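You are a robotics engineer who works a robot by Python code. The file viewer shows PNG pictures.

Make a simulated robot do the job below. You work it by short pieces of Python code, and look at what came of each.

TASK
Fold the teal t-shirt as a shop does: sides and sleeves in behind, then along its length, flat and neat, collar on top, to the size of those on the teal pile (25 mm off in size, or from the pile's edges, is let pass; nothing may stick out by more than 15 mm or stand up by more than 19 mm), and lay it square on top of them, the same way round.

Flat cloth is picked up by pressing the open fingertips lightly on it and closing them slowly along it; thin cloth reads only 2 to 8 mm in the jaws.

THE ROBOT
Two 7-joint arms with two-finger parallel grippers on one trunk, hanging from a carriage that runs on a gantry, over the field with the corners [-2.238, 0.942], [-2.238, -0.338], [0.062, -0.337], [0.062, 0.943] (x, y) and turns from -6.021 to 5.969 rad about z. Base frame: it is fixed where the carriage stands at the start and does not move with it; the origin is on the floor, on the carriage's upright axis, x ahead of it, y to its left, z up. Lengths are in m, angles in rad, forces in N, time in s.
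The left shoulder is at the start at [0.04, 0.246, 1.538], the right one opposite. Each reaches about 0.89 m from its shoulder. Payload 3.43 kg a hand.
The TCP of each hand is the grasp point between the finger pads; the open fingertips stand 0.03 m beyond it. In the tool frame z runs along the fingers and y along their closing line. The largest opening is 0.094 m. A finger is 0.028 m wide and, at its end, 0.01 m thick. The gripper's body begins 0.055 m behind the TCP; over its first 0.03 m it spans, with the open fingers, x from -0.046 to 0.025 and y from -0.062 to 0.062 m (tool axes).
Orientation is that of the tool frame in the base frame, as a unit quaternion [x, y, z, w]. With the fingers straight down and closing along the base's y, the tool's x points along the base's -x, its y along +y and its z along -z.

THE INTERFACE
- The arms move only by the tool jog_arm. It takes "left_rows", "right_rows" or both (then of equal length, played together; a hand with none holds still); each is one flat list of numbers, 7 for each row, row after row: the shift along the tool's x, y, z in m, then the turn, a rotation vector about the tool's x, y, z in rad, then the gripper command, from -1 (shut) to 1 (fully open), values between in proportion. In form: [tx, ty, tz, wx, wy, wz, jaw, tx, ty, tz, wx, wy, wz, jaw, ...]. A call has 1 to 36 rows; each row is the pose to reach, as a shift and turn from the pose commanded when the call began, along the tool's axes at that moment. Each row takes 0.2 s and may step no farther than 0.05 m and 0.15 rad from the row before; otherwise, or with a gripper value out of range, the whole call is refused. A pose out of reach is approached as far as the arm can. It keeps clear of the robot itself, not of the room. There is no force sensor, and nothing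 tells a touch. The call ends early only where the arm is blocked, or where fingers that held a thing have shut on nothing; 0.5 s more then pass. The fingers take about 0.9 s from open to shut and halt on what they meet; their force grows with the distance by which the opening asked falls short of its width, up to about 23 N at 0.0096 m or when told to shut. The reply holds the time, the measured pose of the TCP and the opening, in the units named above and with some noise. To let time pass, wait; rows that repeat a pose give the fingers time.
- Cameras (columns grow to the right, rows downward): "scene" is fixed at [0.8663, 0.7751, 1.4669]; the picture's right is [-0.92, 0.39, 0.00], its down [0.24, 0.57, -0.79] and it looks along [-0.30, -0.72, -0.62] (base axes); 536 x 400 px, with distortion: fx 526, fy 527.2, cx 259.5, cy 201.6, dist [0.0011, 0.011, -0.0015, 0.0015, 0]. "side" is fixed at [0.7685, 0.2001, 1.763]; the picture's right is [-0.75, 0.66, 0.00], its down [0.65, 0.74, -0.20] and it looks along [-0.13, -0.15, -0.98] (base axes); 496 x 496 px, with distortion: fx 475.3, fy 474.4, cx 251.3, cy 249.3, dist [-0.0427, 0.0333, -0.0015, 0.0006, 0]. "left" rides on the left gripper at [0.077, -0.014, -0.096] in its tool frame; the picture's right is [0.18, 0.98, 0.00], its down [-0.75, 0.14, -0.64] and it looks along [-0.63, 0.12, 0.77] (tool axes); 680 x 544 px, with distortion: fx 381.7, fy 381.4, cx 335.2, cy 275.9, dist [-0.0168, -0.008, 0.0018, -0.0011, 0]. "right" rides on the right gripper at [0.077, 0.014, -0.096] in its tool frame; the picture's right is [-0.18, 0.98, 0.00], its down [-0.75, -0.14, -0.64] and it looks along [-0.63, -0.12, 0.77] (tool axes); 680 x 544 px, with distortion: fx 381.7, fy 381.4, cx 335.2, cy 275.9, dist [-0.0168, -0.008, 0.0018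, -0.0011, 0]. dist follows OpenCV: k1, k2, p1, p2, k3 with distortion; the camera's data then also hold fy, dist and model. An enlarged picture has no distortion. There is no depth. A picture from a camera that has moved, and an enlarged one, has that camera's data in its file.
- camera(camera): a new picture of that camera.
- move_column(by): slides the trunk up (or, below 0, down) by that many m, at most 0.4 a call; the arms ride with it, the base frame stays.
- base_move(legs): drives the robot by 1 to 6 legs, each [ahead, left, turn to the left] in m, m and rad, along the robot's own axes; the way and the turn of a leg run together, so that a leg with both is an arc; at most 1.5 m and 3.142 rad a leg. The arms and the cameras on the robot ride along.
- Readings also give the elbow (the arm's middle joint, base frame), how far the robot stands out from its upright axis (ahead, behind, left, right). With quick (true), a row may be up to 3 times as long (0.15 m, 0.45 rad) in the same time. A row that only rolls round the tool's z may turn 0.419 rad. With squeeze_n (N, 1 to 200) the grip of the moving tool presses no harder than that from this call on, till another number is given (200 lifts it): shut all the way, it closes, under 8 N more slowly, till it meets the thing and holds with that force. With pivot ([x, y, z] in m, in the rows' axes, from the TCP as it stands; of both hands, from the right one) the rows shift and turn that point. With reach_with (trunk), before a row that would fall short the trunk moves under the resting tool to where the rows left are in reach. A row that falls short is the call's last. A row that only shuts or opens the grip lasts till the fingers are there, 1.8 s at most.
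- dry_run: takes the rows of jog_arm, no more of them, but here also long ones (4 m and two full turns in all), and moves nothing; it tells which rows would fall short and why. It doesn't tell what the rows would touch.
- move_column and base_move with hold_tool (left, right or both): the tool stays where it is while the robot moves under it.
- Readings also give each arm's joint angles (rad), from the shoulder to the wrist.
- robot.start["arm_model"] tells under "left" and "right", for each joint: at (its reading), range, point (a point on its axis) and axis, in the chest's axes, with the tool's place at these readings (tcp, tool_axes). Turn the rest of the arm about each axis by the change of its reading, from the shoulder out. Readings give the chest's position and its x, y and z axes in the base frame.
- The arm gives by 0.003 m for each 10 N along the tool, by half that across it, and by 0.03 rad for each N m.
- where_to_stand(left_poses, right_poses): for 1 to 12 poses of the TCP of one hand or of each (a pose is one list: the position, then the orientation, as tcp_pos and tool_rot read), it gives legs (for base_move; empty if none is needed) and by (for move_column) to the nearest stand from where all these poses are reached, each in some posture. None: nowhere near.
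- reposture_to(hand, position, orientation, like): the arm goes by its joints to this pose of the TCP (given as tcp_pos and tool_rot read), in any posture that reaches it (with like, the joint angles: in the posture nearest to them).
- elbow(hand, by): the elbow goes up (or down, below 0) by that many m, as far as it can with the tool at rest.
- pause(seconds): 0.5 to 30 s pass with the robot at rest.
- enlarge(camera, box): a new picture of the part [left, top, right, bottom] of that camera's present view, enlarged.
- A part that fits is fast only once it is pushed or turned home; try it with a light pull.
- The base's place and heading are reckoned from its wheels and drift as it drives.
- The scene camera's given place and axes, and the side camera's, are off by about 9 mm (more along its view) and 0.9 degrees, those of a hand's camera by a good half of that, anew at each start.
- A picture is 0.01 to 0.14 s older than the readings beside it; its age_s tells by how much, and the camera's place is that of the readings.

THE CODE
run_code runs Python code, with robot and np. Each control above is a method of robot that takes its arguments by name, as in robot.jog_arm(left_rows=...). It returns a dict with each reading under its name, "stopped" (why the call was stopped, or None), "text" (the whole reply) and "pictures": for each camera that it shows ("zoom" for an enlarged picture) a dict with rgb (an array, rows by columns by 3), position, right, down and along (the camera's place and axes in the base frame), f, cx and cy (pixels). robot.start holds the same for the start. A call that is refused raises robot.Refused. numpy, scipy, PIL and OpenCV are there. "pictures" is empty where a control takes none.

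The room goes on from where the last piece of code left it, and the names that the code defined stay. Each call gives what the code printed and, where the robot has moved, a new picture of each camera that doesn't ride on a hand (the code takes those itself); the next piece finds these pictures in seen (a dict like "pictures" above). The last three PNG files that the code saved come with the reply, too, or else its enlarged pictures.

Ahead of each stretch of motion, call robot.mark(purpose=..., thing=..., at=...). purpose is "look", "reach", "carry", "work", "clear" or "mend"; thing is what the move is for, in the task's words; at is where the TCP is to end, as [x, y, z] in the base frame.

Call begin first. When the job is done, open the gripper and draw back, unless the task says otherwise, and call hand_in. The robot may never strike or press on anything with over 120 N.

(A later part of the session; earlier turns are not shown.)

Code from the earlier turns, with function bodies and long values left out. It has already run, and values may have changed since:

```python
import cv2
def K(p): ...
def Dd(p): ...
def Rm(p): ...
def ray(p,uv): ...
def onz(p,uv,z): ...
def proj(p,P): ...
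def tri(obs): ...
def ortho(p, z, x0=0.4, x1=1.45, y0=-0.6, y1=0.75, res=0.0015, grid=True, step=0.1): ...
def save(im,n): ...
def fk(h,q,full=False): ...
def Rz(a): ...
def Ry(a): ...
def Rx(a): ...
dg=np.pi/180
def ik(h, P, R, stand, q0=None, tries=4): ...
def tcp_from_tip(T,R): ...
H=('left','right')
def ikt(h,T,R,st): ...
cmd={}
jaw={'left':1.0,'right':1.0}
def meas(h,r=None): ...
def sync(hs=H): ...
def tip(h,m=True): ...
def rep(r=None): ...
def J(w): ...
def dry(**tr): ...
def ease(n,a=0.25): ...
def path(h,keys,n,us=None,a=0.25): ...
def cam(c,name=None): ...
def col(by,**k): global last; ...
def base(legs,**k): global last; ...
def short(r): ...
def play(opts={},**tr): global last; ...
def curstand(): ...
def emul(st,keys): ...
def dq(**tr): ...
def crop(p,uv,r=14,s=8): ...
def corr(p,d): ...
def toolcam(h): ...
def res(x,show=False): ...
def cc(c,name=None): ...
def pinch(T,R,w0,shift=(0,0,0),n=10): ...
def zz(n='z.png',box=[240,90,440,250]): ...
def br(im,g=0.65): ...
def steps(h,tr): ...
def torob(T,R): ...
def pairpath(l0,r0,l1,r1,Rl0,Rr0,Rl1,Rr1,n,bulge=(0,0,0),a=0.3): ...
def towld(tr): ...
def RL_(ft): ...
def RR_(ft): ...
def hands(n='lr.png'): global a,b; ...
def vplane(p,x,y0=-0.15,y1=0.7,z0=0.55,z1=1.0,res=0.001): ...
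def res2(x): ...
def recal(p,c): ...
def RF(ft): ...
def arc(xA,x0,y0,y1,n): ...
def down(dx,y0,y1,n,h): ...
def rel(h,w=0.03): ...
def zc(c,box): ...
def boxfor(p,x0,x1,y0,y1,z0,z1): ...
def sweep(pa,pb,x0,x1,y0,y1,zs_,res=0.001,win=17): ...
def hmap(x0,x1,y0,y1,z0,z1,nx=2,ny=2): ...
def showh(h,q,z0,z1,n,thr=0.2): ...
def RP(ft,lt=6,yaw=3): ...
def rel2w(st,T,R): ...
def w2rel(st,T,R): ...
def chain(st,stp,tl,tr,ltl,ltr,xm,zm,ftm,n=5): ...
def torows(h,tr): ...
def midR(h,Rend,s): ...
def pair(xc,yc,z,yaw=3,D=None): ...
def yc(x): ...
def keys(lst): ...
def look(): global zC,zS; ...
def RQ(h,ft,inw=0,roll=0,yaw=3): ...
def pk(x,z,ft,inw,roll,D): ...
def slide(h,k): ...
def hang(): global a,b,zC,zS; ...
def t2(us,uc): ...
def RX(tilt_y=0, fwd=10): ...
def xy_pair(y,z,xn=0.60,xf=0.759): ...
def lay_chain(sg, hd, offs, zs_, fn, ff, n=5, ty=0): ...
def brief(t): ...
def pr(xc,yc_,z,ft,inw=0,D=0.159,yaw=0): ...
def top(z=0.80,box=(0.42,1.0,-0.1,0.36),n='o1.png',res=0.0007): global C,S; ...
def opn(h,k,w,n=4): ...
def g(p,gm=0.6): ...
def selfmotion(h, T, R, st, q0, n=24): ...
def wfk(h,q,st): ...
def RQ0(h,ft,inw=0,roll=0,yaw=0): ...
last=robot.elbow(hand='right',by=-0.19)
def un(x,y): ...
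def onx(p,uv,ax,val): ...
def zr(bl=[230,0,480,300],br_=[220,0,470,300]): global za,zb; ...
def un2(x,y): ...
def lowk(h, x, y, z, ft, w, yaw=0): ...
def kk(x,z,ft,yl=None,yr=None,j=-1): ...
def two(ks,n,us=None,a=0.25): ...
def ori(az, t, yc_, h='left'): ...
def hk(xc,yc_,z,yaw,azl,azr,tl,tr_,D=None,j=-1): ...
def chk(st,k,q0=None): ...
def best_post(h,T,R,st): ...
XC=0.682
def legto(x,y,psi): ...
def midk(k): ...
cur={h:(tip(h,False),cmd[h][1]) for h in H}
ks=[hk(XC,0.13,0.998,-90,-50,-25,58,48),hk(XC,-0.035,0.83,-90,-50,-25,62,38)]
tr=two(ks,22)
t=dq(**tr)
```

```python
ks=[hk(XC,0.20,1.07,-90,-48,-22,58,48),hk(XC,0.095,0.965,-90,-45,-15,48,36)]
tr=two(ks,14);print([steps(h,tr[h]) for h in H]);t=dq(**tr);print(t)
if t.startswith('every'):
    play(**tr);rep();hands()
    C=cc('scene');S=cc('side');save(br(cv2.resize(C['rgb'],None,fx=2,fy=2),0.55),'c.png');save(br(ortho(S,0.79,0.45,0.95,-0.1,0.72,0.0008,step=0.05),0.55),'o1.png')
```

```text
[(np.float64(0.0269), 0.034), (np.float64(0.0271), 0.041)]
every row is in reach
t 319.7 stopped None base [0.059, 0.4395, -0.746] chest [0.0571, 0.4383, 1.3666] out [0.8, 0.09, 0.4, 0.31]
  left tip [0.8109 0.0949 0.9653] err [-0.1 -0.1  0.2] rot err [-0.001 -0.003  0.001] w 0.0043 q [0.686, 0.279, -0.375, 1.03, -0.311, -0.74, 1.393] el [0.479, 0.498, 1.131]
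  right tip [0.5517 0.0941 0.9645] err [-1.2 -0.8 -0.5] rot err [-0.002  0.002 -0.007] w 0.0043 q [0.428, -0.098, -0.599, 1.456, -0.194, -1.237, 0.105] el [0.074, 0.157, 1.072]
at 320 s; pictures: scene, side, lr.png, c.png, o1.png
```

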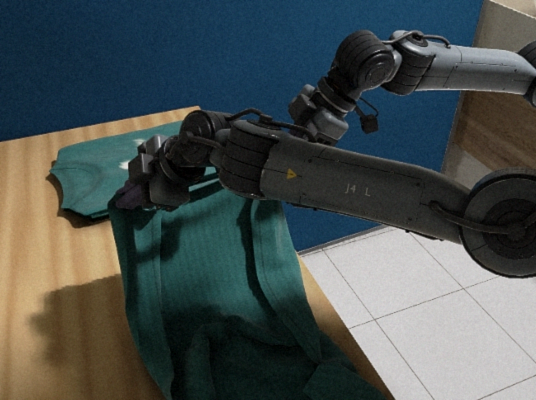

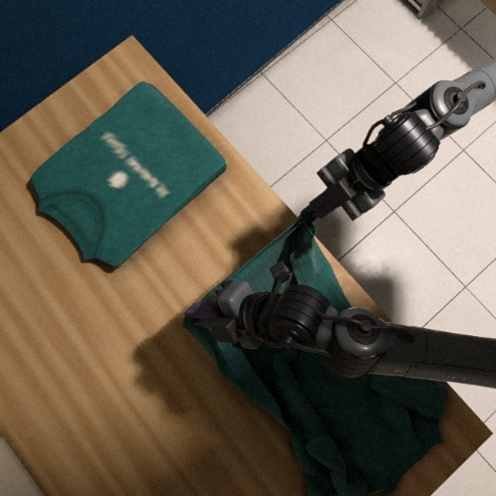

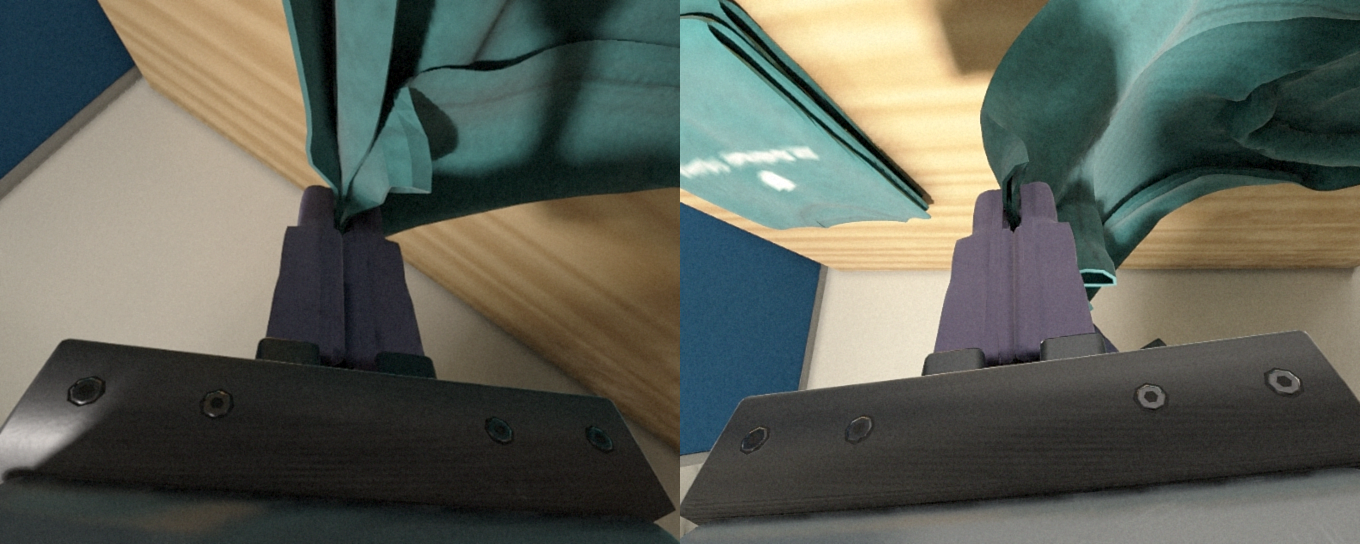

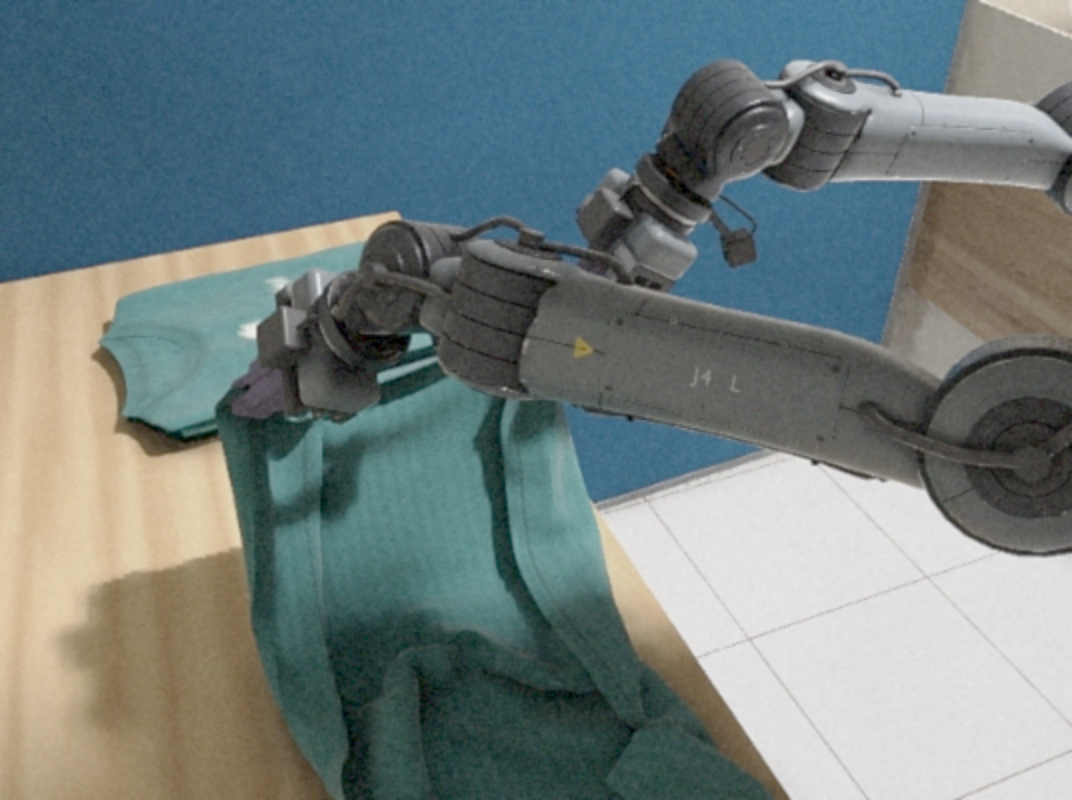

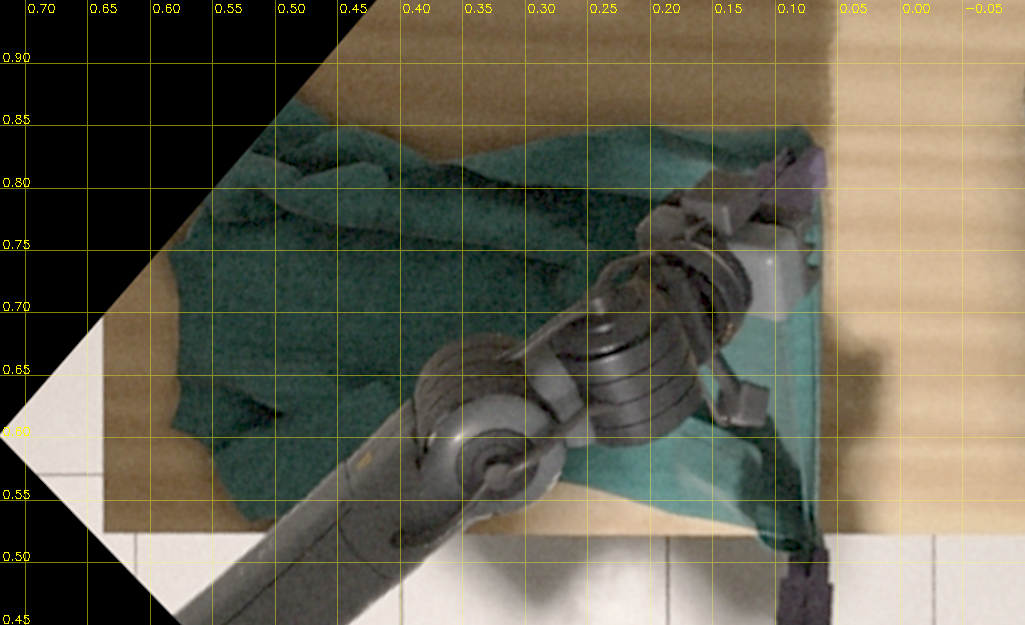

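```python
cur={h:(tip(h,False),cmd[h][1]) for h in H}
for st in [(0.058,0.22,-35*dg,1.367),(0.058,0.22,-35*dg,1.25),(0.058,0.26,-38*dg,1.25)]:
    print(np.round(st,2))
    for k in [cur,hk(XC,-0.045,0.812,-90,-40,-10,28,15)]:
        print('  ',[best_post(h,k[h][0],k[h][1],st)[:3] for h in H])
```

```text
[ 0.06  0.22 -0.61  1.37]
   [([0.52, 0.73, -0.54, 1.43, -0.58, -0.55, 1.85], 0.88, np.float64(0.0)), ([0.61, -0.05, -1.15, 1.53, -0.41, -1.38, 1.01], 0.35, np.float64(0.0))]
   [([0.94, -0.03, 0.02, 0.18, -0.0, -0.6, 0.61], 0.15, np.float64(0.0164)), ([0.88, -0.07, -1.18, 0.78, -0.9, -0.76, 1.3], 0.33, np.float64(0.0))]
[ 0.06  0.22 -0.61  1.25]
   [([0.75, 0.88, -0.62, 1.59, -0.87, -0.58, 2.2], 0.6, np.float64(0.0)), ([0.61, -0.16, -1.1, 1.7, 0.29, -1.66, 0.26], 0.24, np.float64(0.0))]
   [([0.96, 0.18, -0.5, 0.62, -0.65, -0.85, 1.54], 0.59, np.float64(0.0)), ([0.62, -0.19, -0.46, 1.14, -1.07, -1.45, 0.96], 0.21, np.float64(0.0))]
[ 0.06  0.26 -0.66  1.25]
   [([0.75, 0.84, -0.6, 1.57, -0.87, -0.63, 2.2], 0.6, np.float64(0.0)), ([0.56, -0.17, -1.01, 1.69, 0.26, -1.63, 0.16], 0.24, np.float64(0.0))]
   [([0.95, 0.12, -0.34, 0.56, -0.45, -0.92, 1.29], 0.52, np.float64(0.0)), ([0.72, -0.17, -0.5, 1.03, -1.1, -1.35, 0.96], 0.23, np.float64(0.0))]
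at 320 s; pictures: none, as the robot has not moved
```

```python
base([legto(0.057,0.25,-34*dg)],hold_tool='both');col(-0.12,hold_tool='both');rep()
k1=hk(XC,-0.04,0.808,-90,-40,-10,27,20)
tr=two([k1],11)
for h in H:
    T,R,_=k1[h];tr[h]+=[(T,R,J(0.02)),(T+[0,-0.006,0],R,J(0.04)),(T+[0,-0.014,0.004],R,J(0.045))]
    c0,j0=cmd[h],jaw[h];cmd[h]=(tcp_from_tip(tr[h][-1][0],R),R);jaw[h]=J(0.045)
    if h=='left': ke=[(T+[-0.01,-0.025,0.05],R,J(0.05)),((0.74,-0.06,0.98),ori(-40,40,-90),J(0.05))]
    else: ke=[(T+[-0.01,-0.025,0.05],R,J(0.05)),((0.47,-0.10,0.93),ori(-20,30,-90),J(0.05))]
    tr[h]+=path(h,ke,10);cmd[h],jaw[h]=c0,j0
print([steps(h,tr[h]) for h in H]);t=dq(**tr);print(t)
```

```text
base None
col None
t 327.4 stopped None base [0.0545, 0.2535, -0.592] chest [0.0562, 0.2497, 1.2476] out [0.72, 0.09, 0.45, 0.31]
  left tip [0.8104 0.0919 0.9657] err [0. 0. 0.] rot err [0. 0. 0.] w 0.0043 q [0.595, 0.414, -0.072, 1.489, -0.984, -0.922, 1.721] el [0.468, 0.431, 1.008]
  right tip [0.552  0.0935 0.966 ] err [0. 0. 0.] rot err [0. 0. 0.] w 0.0043 q [0.569, -0.119, -0.979, 1.742, 0.141, -1.67, 0.307] el [0.15, -0.031, 0.976]
[(np.float64(0.0238), 0.043), (np.float64(0.0238), 0.035)]
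every row is in reach
at 328 s; pictures: scene, side
```

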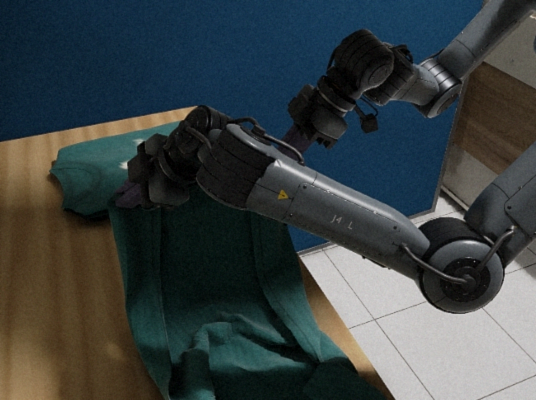

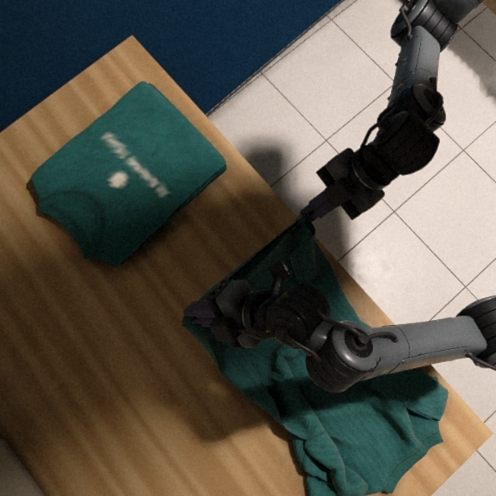

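```python
play(**tr);rep();hands()
def wide(z=0.79,box=(0.45,0.98,-0.15,0.68),res=0.0007):
    global S,C
    S=cc('side');C=cc('scene')
    ims=[]
    for y0,y1 in ((0.27,box[3]),(box[2],0.27)):
        p=zc('side',boxfor(S,box[0],box[1],y0,y1,z,z));ims.append(ortho(p,z,box[0],box[1],y0,y1,res,step=0.05))
    save(br(np.hstack(ims),0.55),'o1.png')
    p=zc('scene',[60,150,420,400]);save(br(cv2.resize(p['rgb'],None,fx=2,fy=2),0.55),'c.png')
wide()
```

```text
t 333.6 stopped None base [0.0545, 0.2535, -0.592] chest [0.0563, 0.2498, 1.246] out [0.76, 0.09, 0.31, 0.31]
  left tip [ 0.7402 -0.0598  0.9788] err [ 0.2  0.2 -1.3] rot err [-0.001 -0.002  0.   ] w 0.05 q [0.726, 0.03, -0.23, 1.363, -0.464, -1.347, 1.304] el [0.434, 0.295, 1.013]
  right tip [ 0.4698 -0.0996  0.9296] err [-0.   0.5 -0.3] rot err [-0.003  0.006 -0.001] w 0.05 q [0.272, -0.031, -0.407, 1.958, -0.082, -1.71, -0.094] el [0.063, -0.024, 0.928]
at 334 s; pictures: scene, side, lr.png, o1.png, c.png
```

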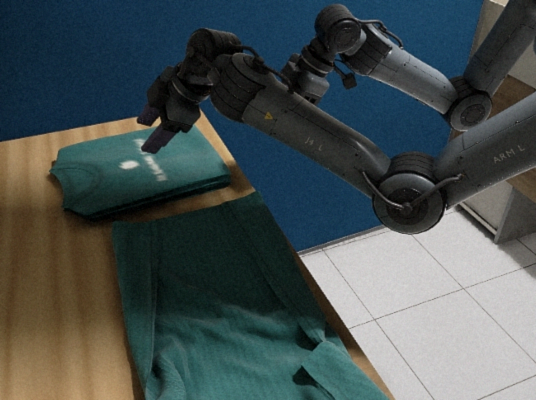

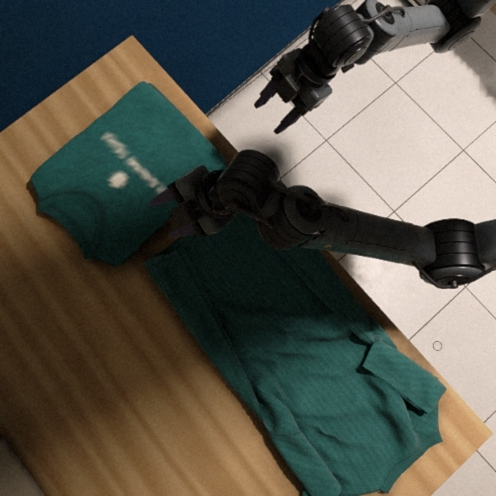

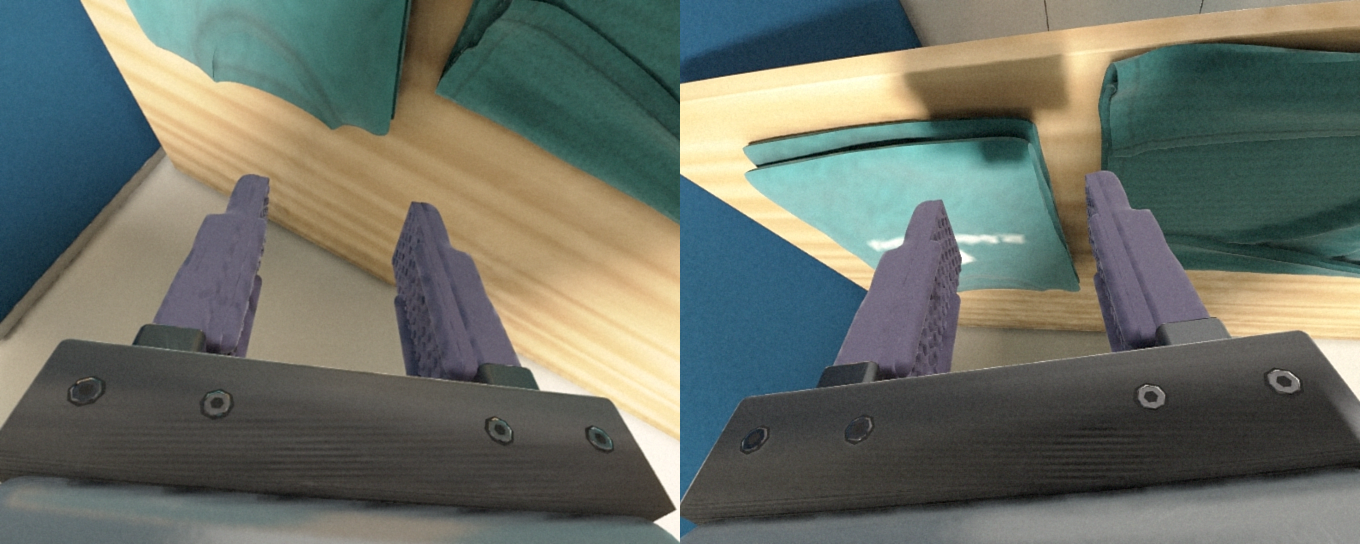

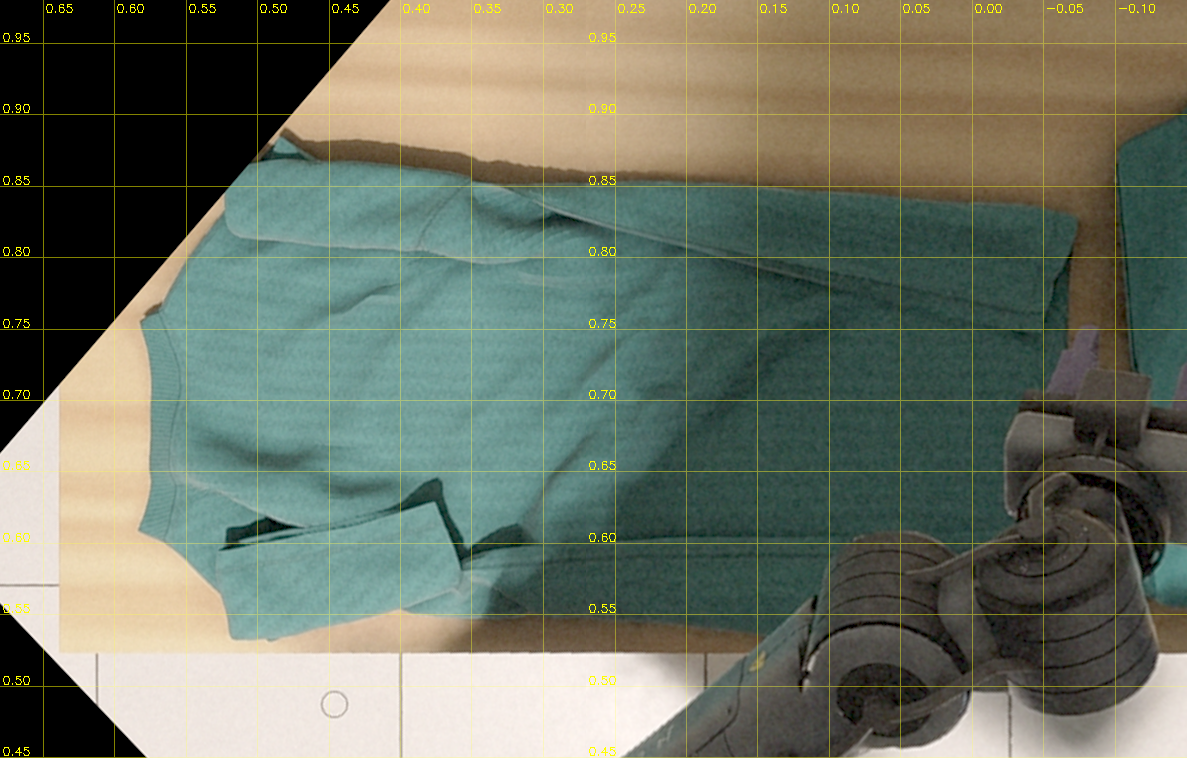

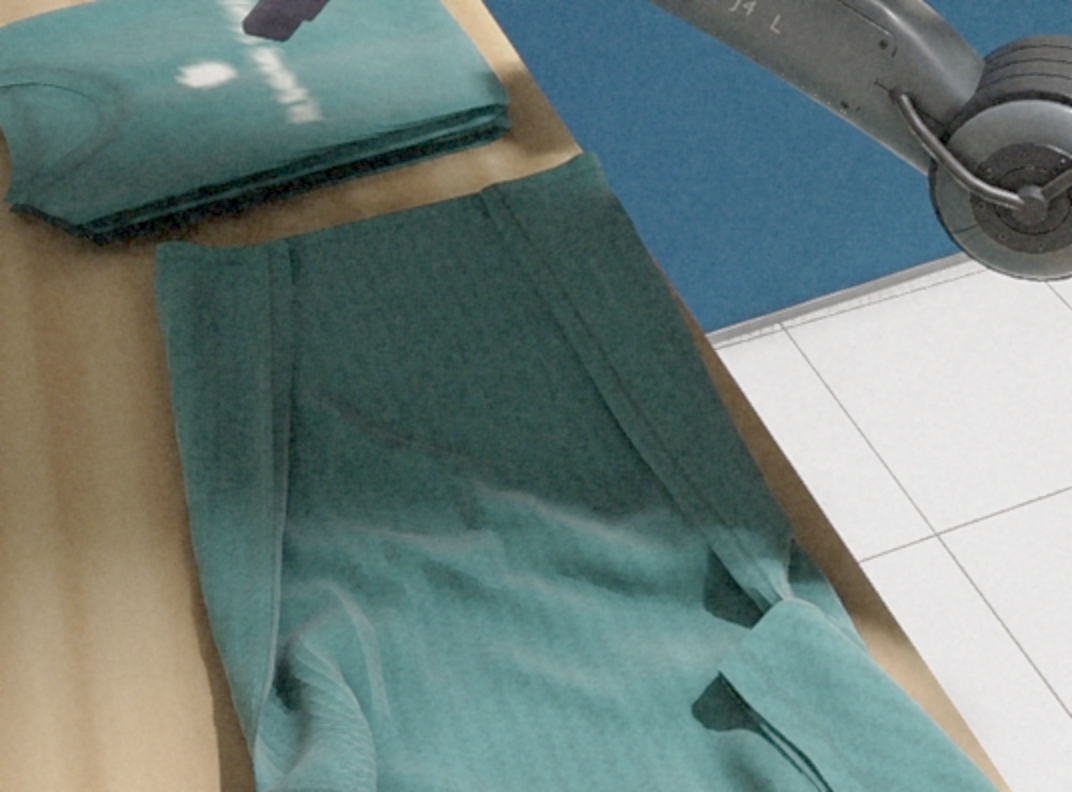

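```python
rep()
S=cc('side');C=cc('scene')
p=zc('side',boxfor(S,0.72,0.92,0.25,0.60,0.78,0.82));save(br(ortho(p,0.795,0.70,0.93,0.20,0.62,0.0004,step=0.02),0.5),'o1.png')
p=zc('side',boxfor(S,0.50,0.70,0.25,0.60,0.78,0.82));save(br(ortho(p,0.795,0.49,0.72,0.20,0.62,0.0004,step=0.02),0.5),'o2.png')
p=zc('scene',[100,290,400,400]);save(br(cv2.resize(p['rgb'],None,fx=2,fy=2),0.5),'c.png')
```

```text
t 333.6 stopped None base [0.0545, 0.2535, -0.592] chest [0.0563, 0.2498, 1.246] out [0.76, 0.09, 0.31, 0.31]
  left tip [ 0.7402 -0.0598  0.9788] err [ 0.2  0.2 -1.3] rot err [-0.001 -0.002  0.   ] w 0.05 q [0.726, 0.03, -0.23, 1.363, -0.464, -1.347, 1.304] el [0.434, 0.295, 1.013]
  right tip [ 0.4698 -0.0996  0.9296] err [-0.   0.5 -0.3] rot err [-0.003  0.006 -0.001] w 0.05 q [0.272, -0.031, -0.407, 1.958, -0.082, -1.71, -0.094] el [0.063, -0.024, 0.928]
at 334 s; pictures: o1.png, o2.png, c.png
```

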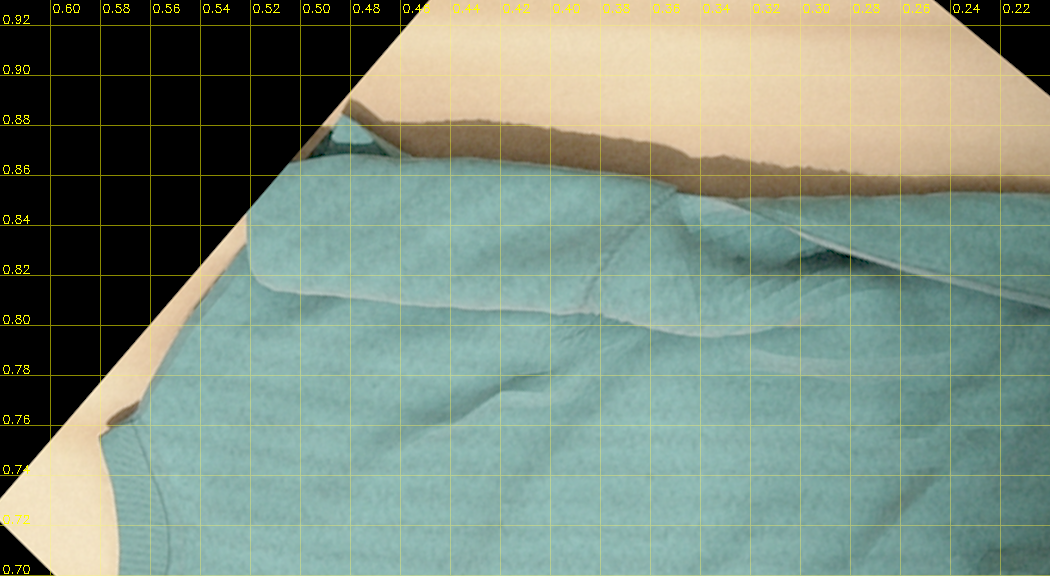

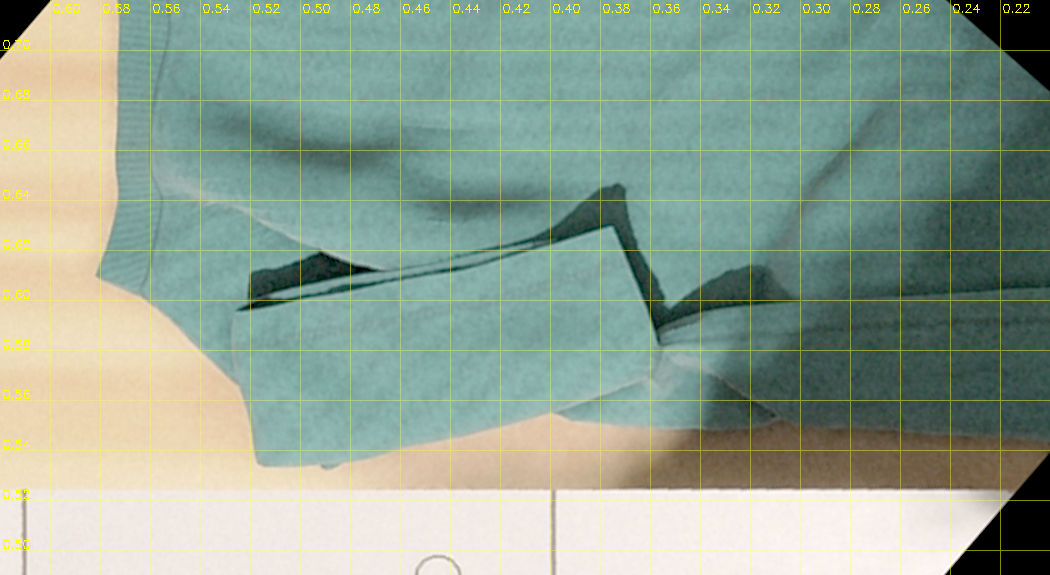

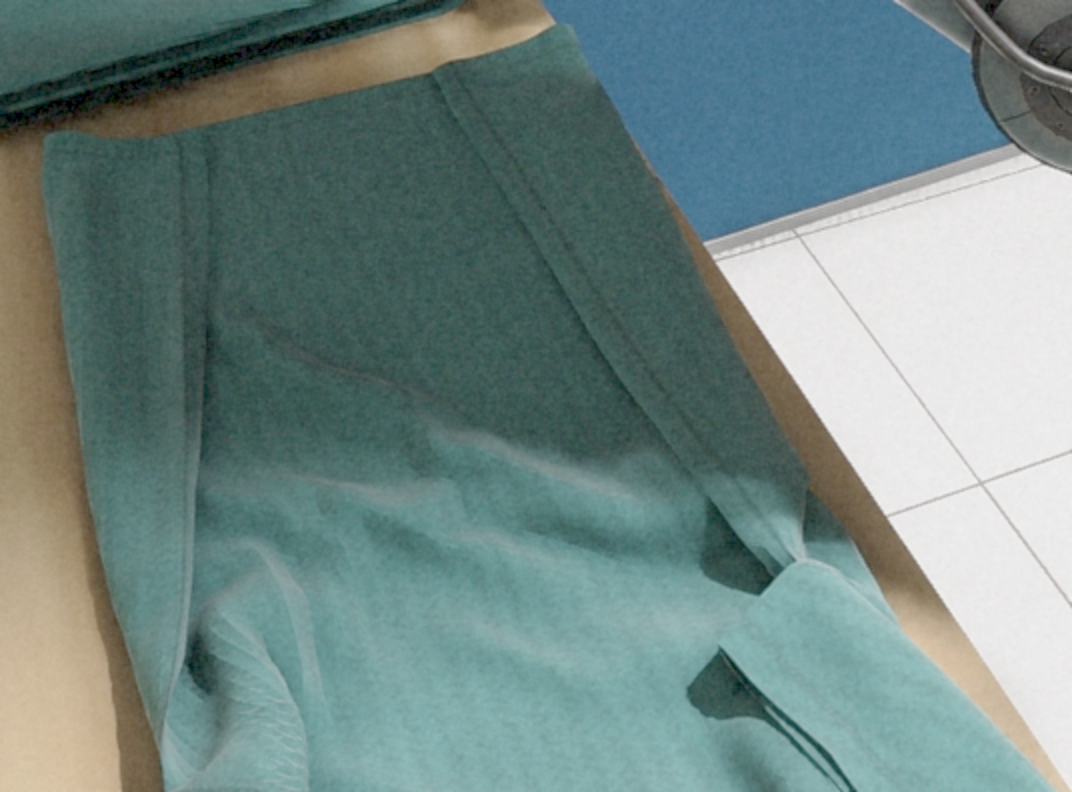

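```python
def fcorners(h,w=None):
    P,R=meas(h);w=last[h+'_grip_width'] if w is None else w
    T=P+0.03*R[:,2];out=[]
    for sy in (1,-1):
        out.append(np.array([T+R[:,0]*a+R[:,1]*sy*b for a,b in ((-.014,w/2),(.014,w/2),(.014,w/2+.010),(-.014,w/2+.010))]))
    return out
OFF=np.zeros(3)   # true minus reckoned, near the hands
def chkoff(hs=H,off=None,n='k.png'):
    off=OFF if off is None else off;rows=[]
    for c,full in (('side',cc('side')),('scene',cc('scene'))):
        row=[]
        for h in hs:
            T=tip(h)+off;uv=proj(full,[T])[0];r=42;hh,ww=full['rgb'].shape[:2]
            if not(0<uv[0]<ww and 0<uv[1]<hh): row.append(np.zeros((420,420,3),np.uint8));continue
            u0=np.clip(uv[0]-r,0,ww-2*r);v0=np.clip(uv[1]-r,0,hh-2*r)
            p=zc(c,[u0,v0,u0+2*r,v0+2*r]);im=br(p['rgb'],0.45).copy()
            for q in fcorners(h): cv2.polylines(im,[(proj(p,q+off)*16).round().astype(np.int32)],True,(255,255,0),1,cv2.LINE_AA,4)
            uv=proj(p,[T])[0]
            for d,col_ in (([.01,0,0],(255,0,0)),([0,.01,0],(0,255,0))): cv2.line(im,tuple(uv.round().astype(int)),tuple(proj(p,[T+d])[0].round().astype(int)),col_,1)
            row.append(cv2.resize(im,(int(im.shape[1]*420/im.shape[0]),420)))
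        rows.append(np.hstack(row))
    W=max(r.shape[1] for r in rows);save(np.vstack([np.pad(r,((0,0),(0,W-r.shape[1]),(0,0))) for r in rows]),n)
chkoff()
```

```text
at 334 s; pictures: k.png
```

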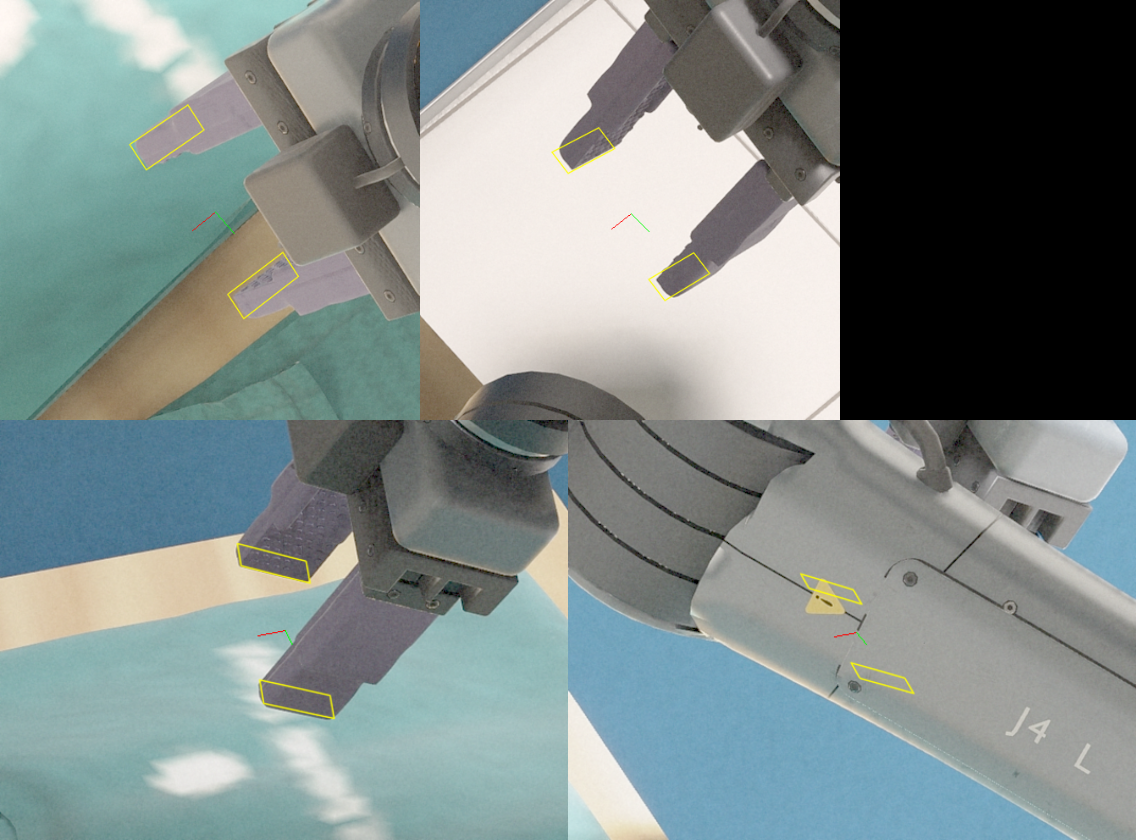

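```python
def low(R,w=0): return 0.010*abs(R[2,0])+(0.006+w/2)*abs(R[2,1])+0.004*(1-abs(R[2,2]))
robot.mark(purpose='mend',thing='shoulders of the teal t-shirt',at=[0.69,0.47,0.82])
base([legto(0.057,0.62,-30*dg)]);rep()
RL1=ori(-35,38,-90);RR1=ori(-10,28,-90)
PL=np.array([0.842,0.452,0.7915+low(RL1)]);PR=np.array([0.570,0.475,0.7885+low(RR1)])
print(PL,PR)
tr={'left':path('left',[(PL+[-0.01,-0.02,0.085],RL1,-1)],10),'right':path('right',[(PR+[-0.005,-0.02,0.075],RR1,-1)],10)}
full={'left':tr['left']+[(PL+[0,0,0.04],RL1,-1),(PL,RL1,-1),(PL+[0.02,0.045,0],RL1,-1)],'right':tr['right']+[(PR+[0,0,0.04],RR1,-1),(PR,RR1,-1),(PR+[-0.02,0.045,0],RR1,-1)]}
print([steps(h,tr[h]) for h in H]);t=dq(**full);print(t)
if t.startswith('every'):
    play(**tr);rep();hands()
    za=zc('left',[150,0,600,330]);zb=zc('right',[150,0,600,330]);save(np.hstack([g(za),g(zb)]),'z.png')
```

```text
base None
t 336.2 stopped None base [0.0613, 0.6144, -0.529] chest [0.0611, 0.6141, 1.246] out [0.76, 0.09, 0.31, 0.31]
  left tip [0.7642 0.3507 0.9785] err [0. 0. 0.] rot err [0. 0. 0.] w 0.05 q [0.728, 0.028, -0.23, 1.361, -0.464, -1.347, 1.304] el [0.435, 0.684, 1.013]
  right tip [0.4967 0.2927 0.929 ] err [0. 0. 0.] rot err [0. 0. 0.] w 0.05 q [0.272, -0.031, -0.405, 1.958, -0.082, -1.71, -0.096] el [0.086, 0.341, 0.928]
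[0.842      0.452      0.79950993] [0.57       0.475      0.79408074]
[(np.float64(0.0179), 0.01), (np.float64(0.0234), 0.013)]
every row is in reach
t 338.6 stopped None base [0.0613, 0.6147, -0.529] chest [0.0609, 0.6138, 1.246] out [0.77, 0.09, 0.36, 0.31]
  left tip [0.8315 0.4312 0.8846] err [-0.6 -0.6 -0.1] rot err [-0.007 -0.005 -0.001] w 0.0 q [0.682, 0.166, -0.154, 1.168, -0.499, -1.096, 1.154] el [0.449, 0.733, 1.006]
  right tip [0.5651 0.4547 0.8689] err [ 0.1 -0.2 -0.2] rot err [-0.002  0.    -0.   ] w 0.0 q [0.424, -0.12, -0.824, 1.6, 0.049, -1.545, 0.279] el [0.139, 0.357, 0.951]
at 339 s; pictures: scene, side, lr.png, z.png
```

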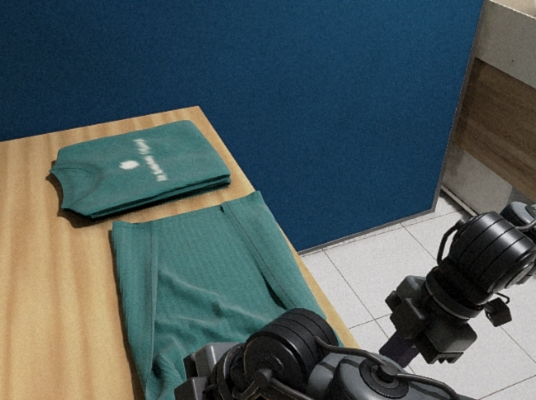

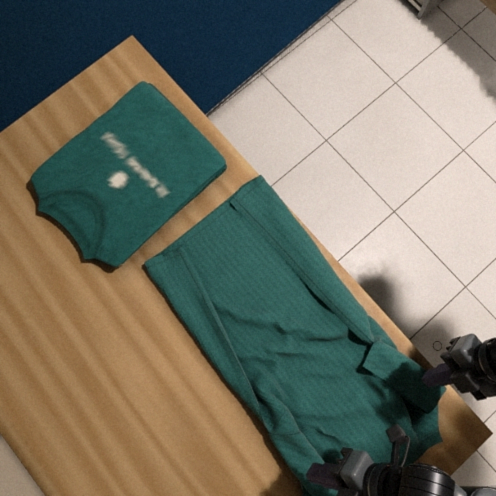

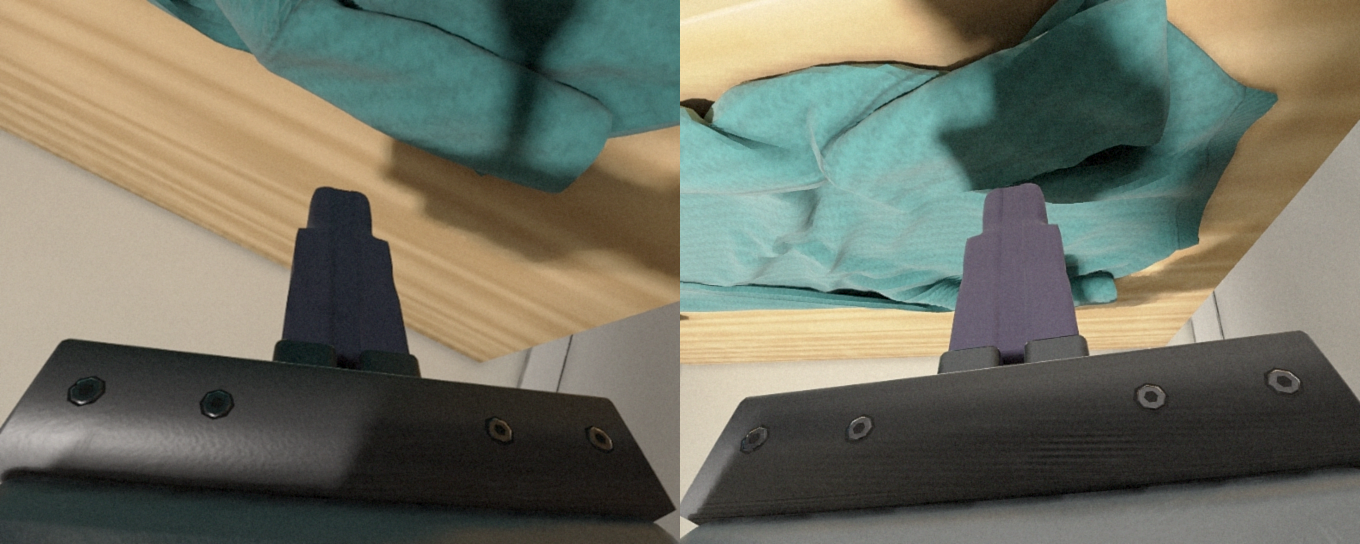

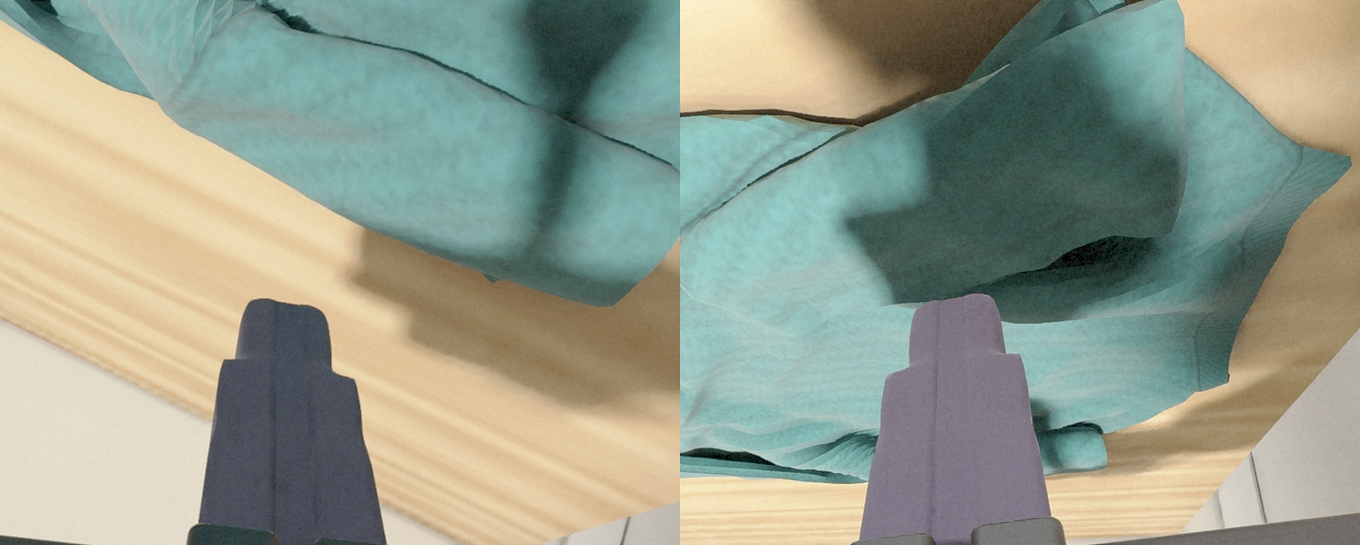

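```python
tr={'left':path('left',[(PL+[0,0,0.03],RL1,-1),(PL,RL1,-1)],7),'right':path('right',[(PR+[0,0,0.03],RR1,-1),(PR,RR1,-1)],7)}
play(**tr);rep();hands()
```

```text
t 340.5 stopped None base [0.0613, 0.6148, -0.529] chest [0.0613, 0.6139, 1.2461] out [0.77, 0.09, 0.37, 0.31]
  left tip [0.8423 0.4511 0.7995] err [ 0.2 -0.7 -0.2] rot err [-0.007 -0.005 -0.001] w 0.0 q [0.649, 0.199, -0.215, 0.983, -0.384, -0.871, 1.072] el [0.445, 0.745, 0.999]
  right tip [0.5706 0.4745 0.7955] err [ 0.6 -0.4  1.4] rot err [-0.002 -0.002  0.002] w 0.0 q [0.407, -0.117, -0.911, 1.428, 0.082, -1.356, 0.332] el [0.134, 0.361, 0.947]
at 341 s; pictures: scene, side, lr.png
```

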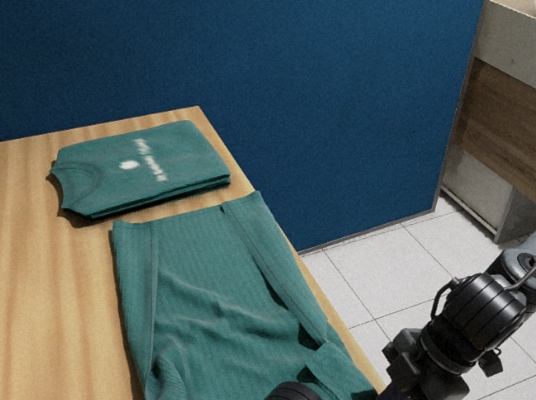

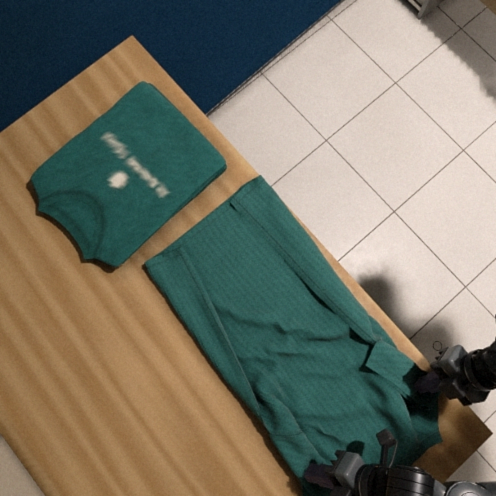

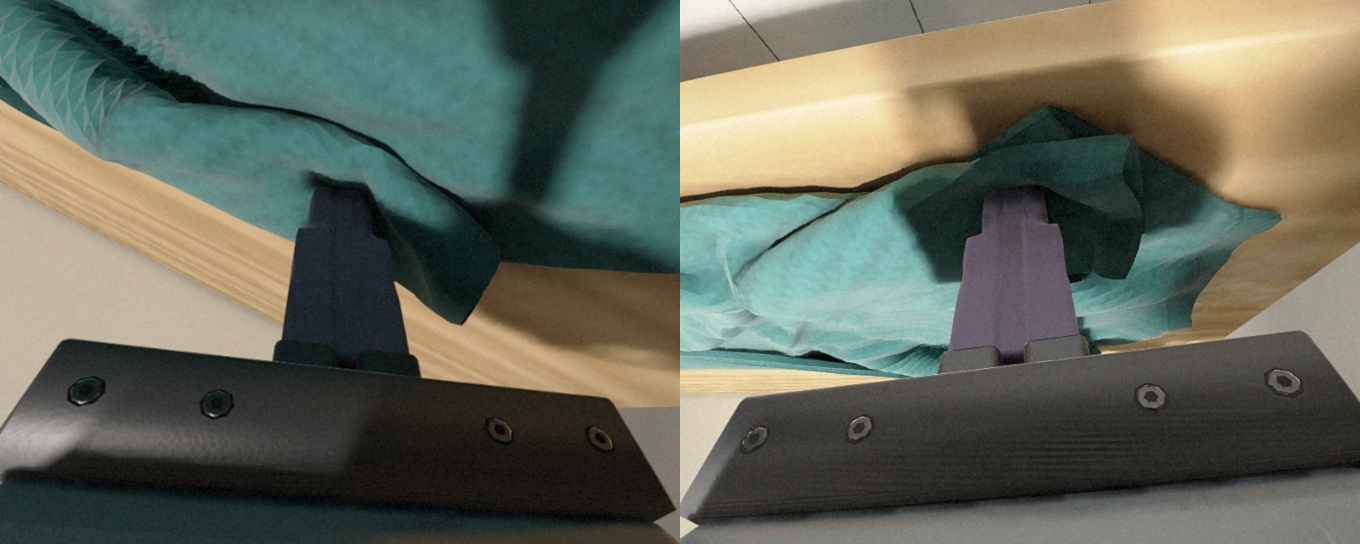

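```python
PL2=PL+[0,0,-0.0042]
tr={'left':[(PL2,RL1,-1)]*2+[(PL2+np.array([0.022,0.045,0])*s,RL1,-1) for s in ease(8)],'right':[(PR,RR1,-1)]*2+[(PR+np.array([-0.018,0.045,0])*s,RR1,-1) for s in ease(8)]}
robot.mark(purpose='mend',thing='shoulders of the teal t-shirt',at=[0.70,0.51,0.82])
play(**tr);rep();hands();wide()
```

```text
t 343.0 stopped None base [0.0613, 0.6148, -0.529] chest [0.0616, 0.6135, 1.246] out [0.77, 0.09, 0.41, 0.31]
  left tip [0.8647 0.4946 0.7977] err [ 0.6 -2.1  2.1] rot err [-0.011 -0.005 -0.002] w 0.0 q [0.649, 0.265, -0.162, 0.958, -0.473, -0.824, 1.082] el [0.455, 0.767, 1.003]
  right tip [0.553  0.5183 0.7953] err [ 0.9 -1.5  1.1] rot err [-0.006 -0.004 -0.001] w 0.0 q [0.414, -0.124, -1.047, 1.45, 0.152, -1.389, 0.4] el [0.134, 0.366, 0.947]
at 344 s; pictures: scene, side, lr.png, o1.png, c.png
```

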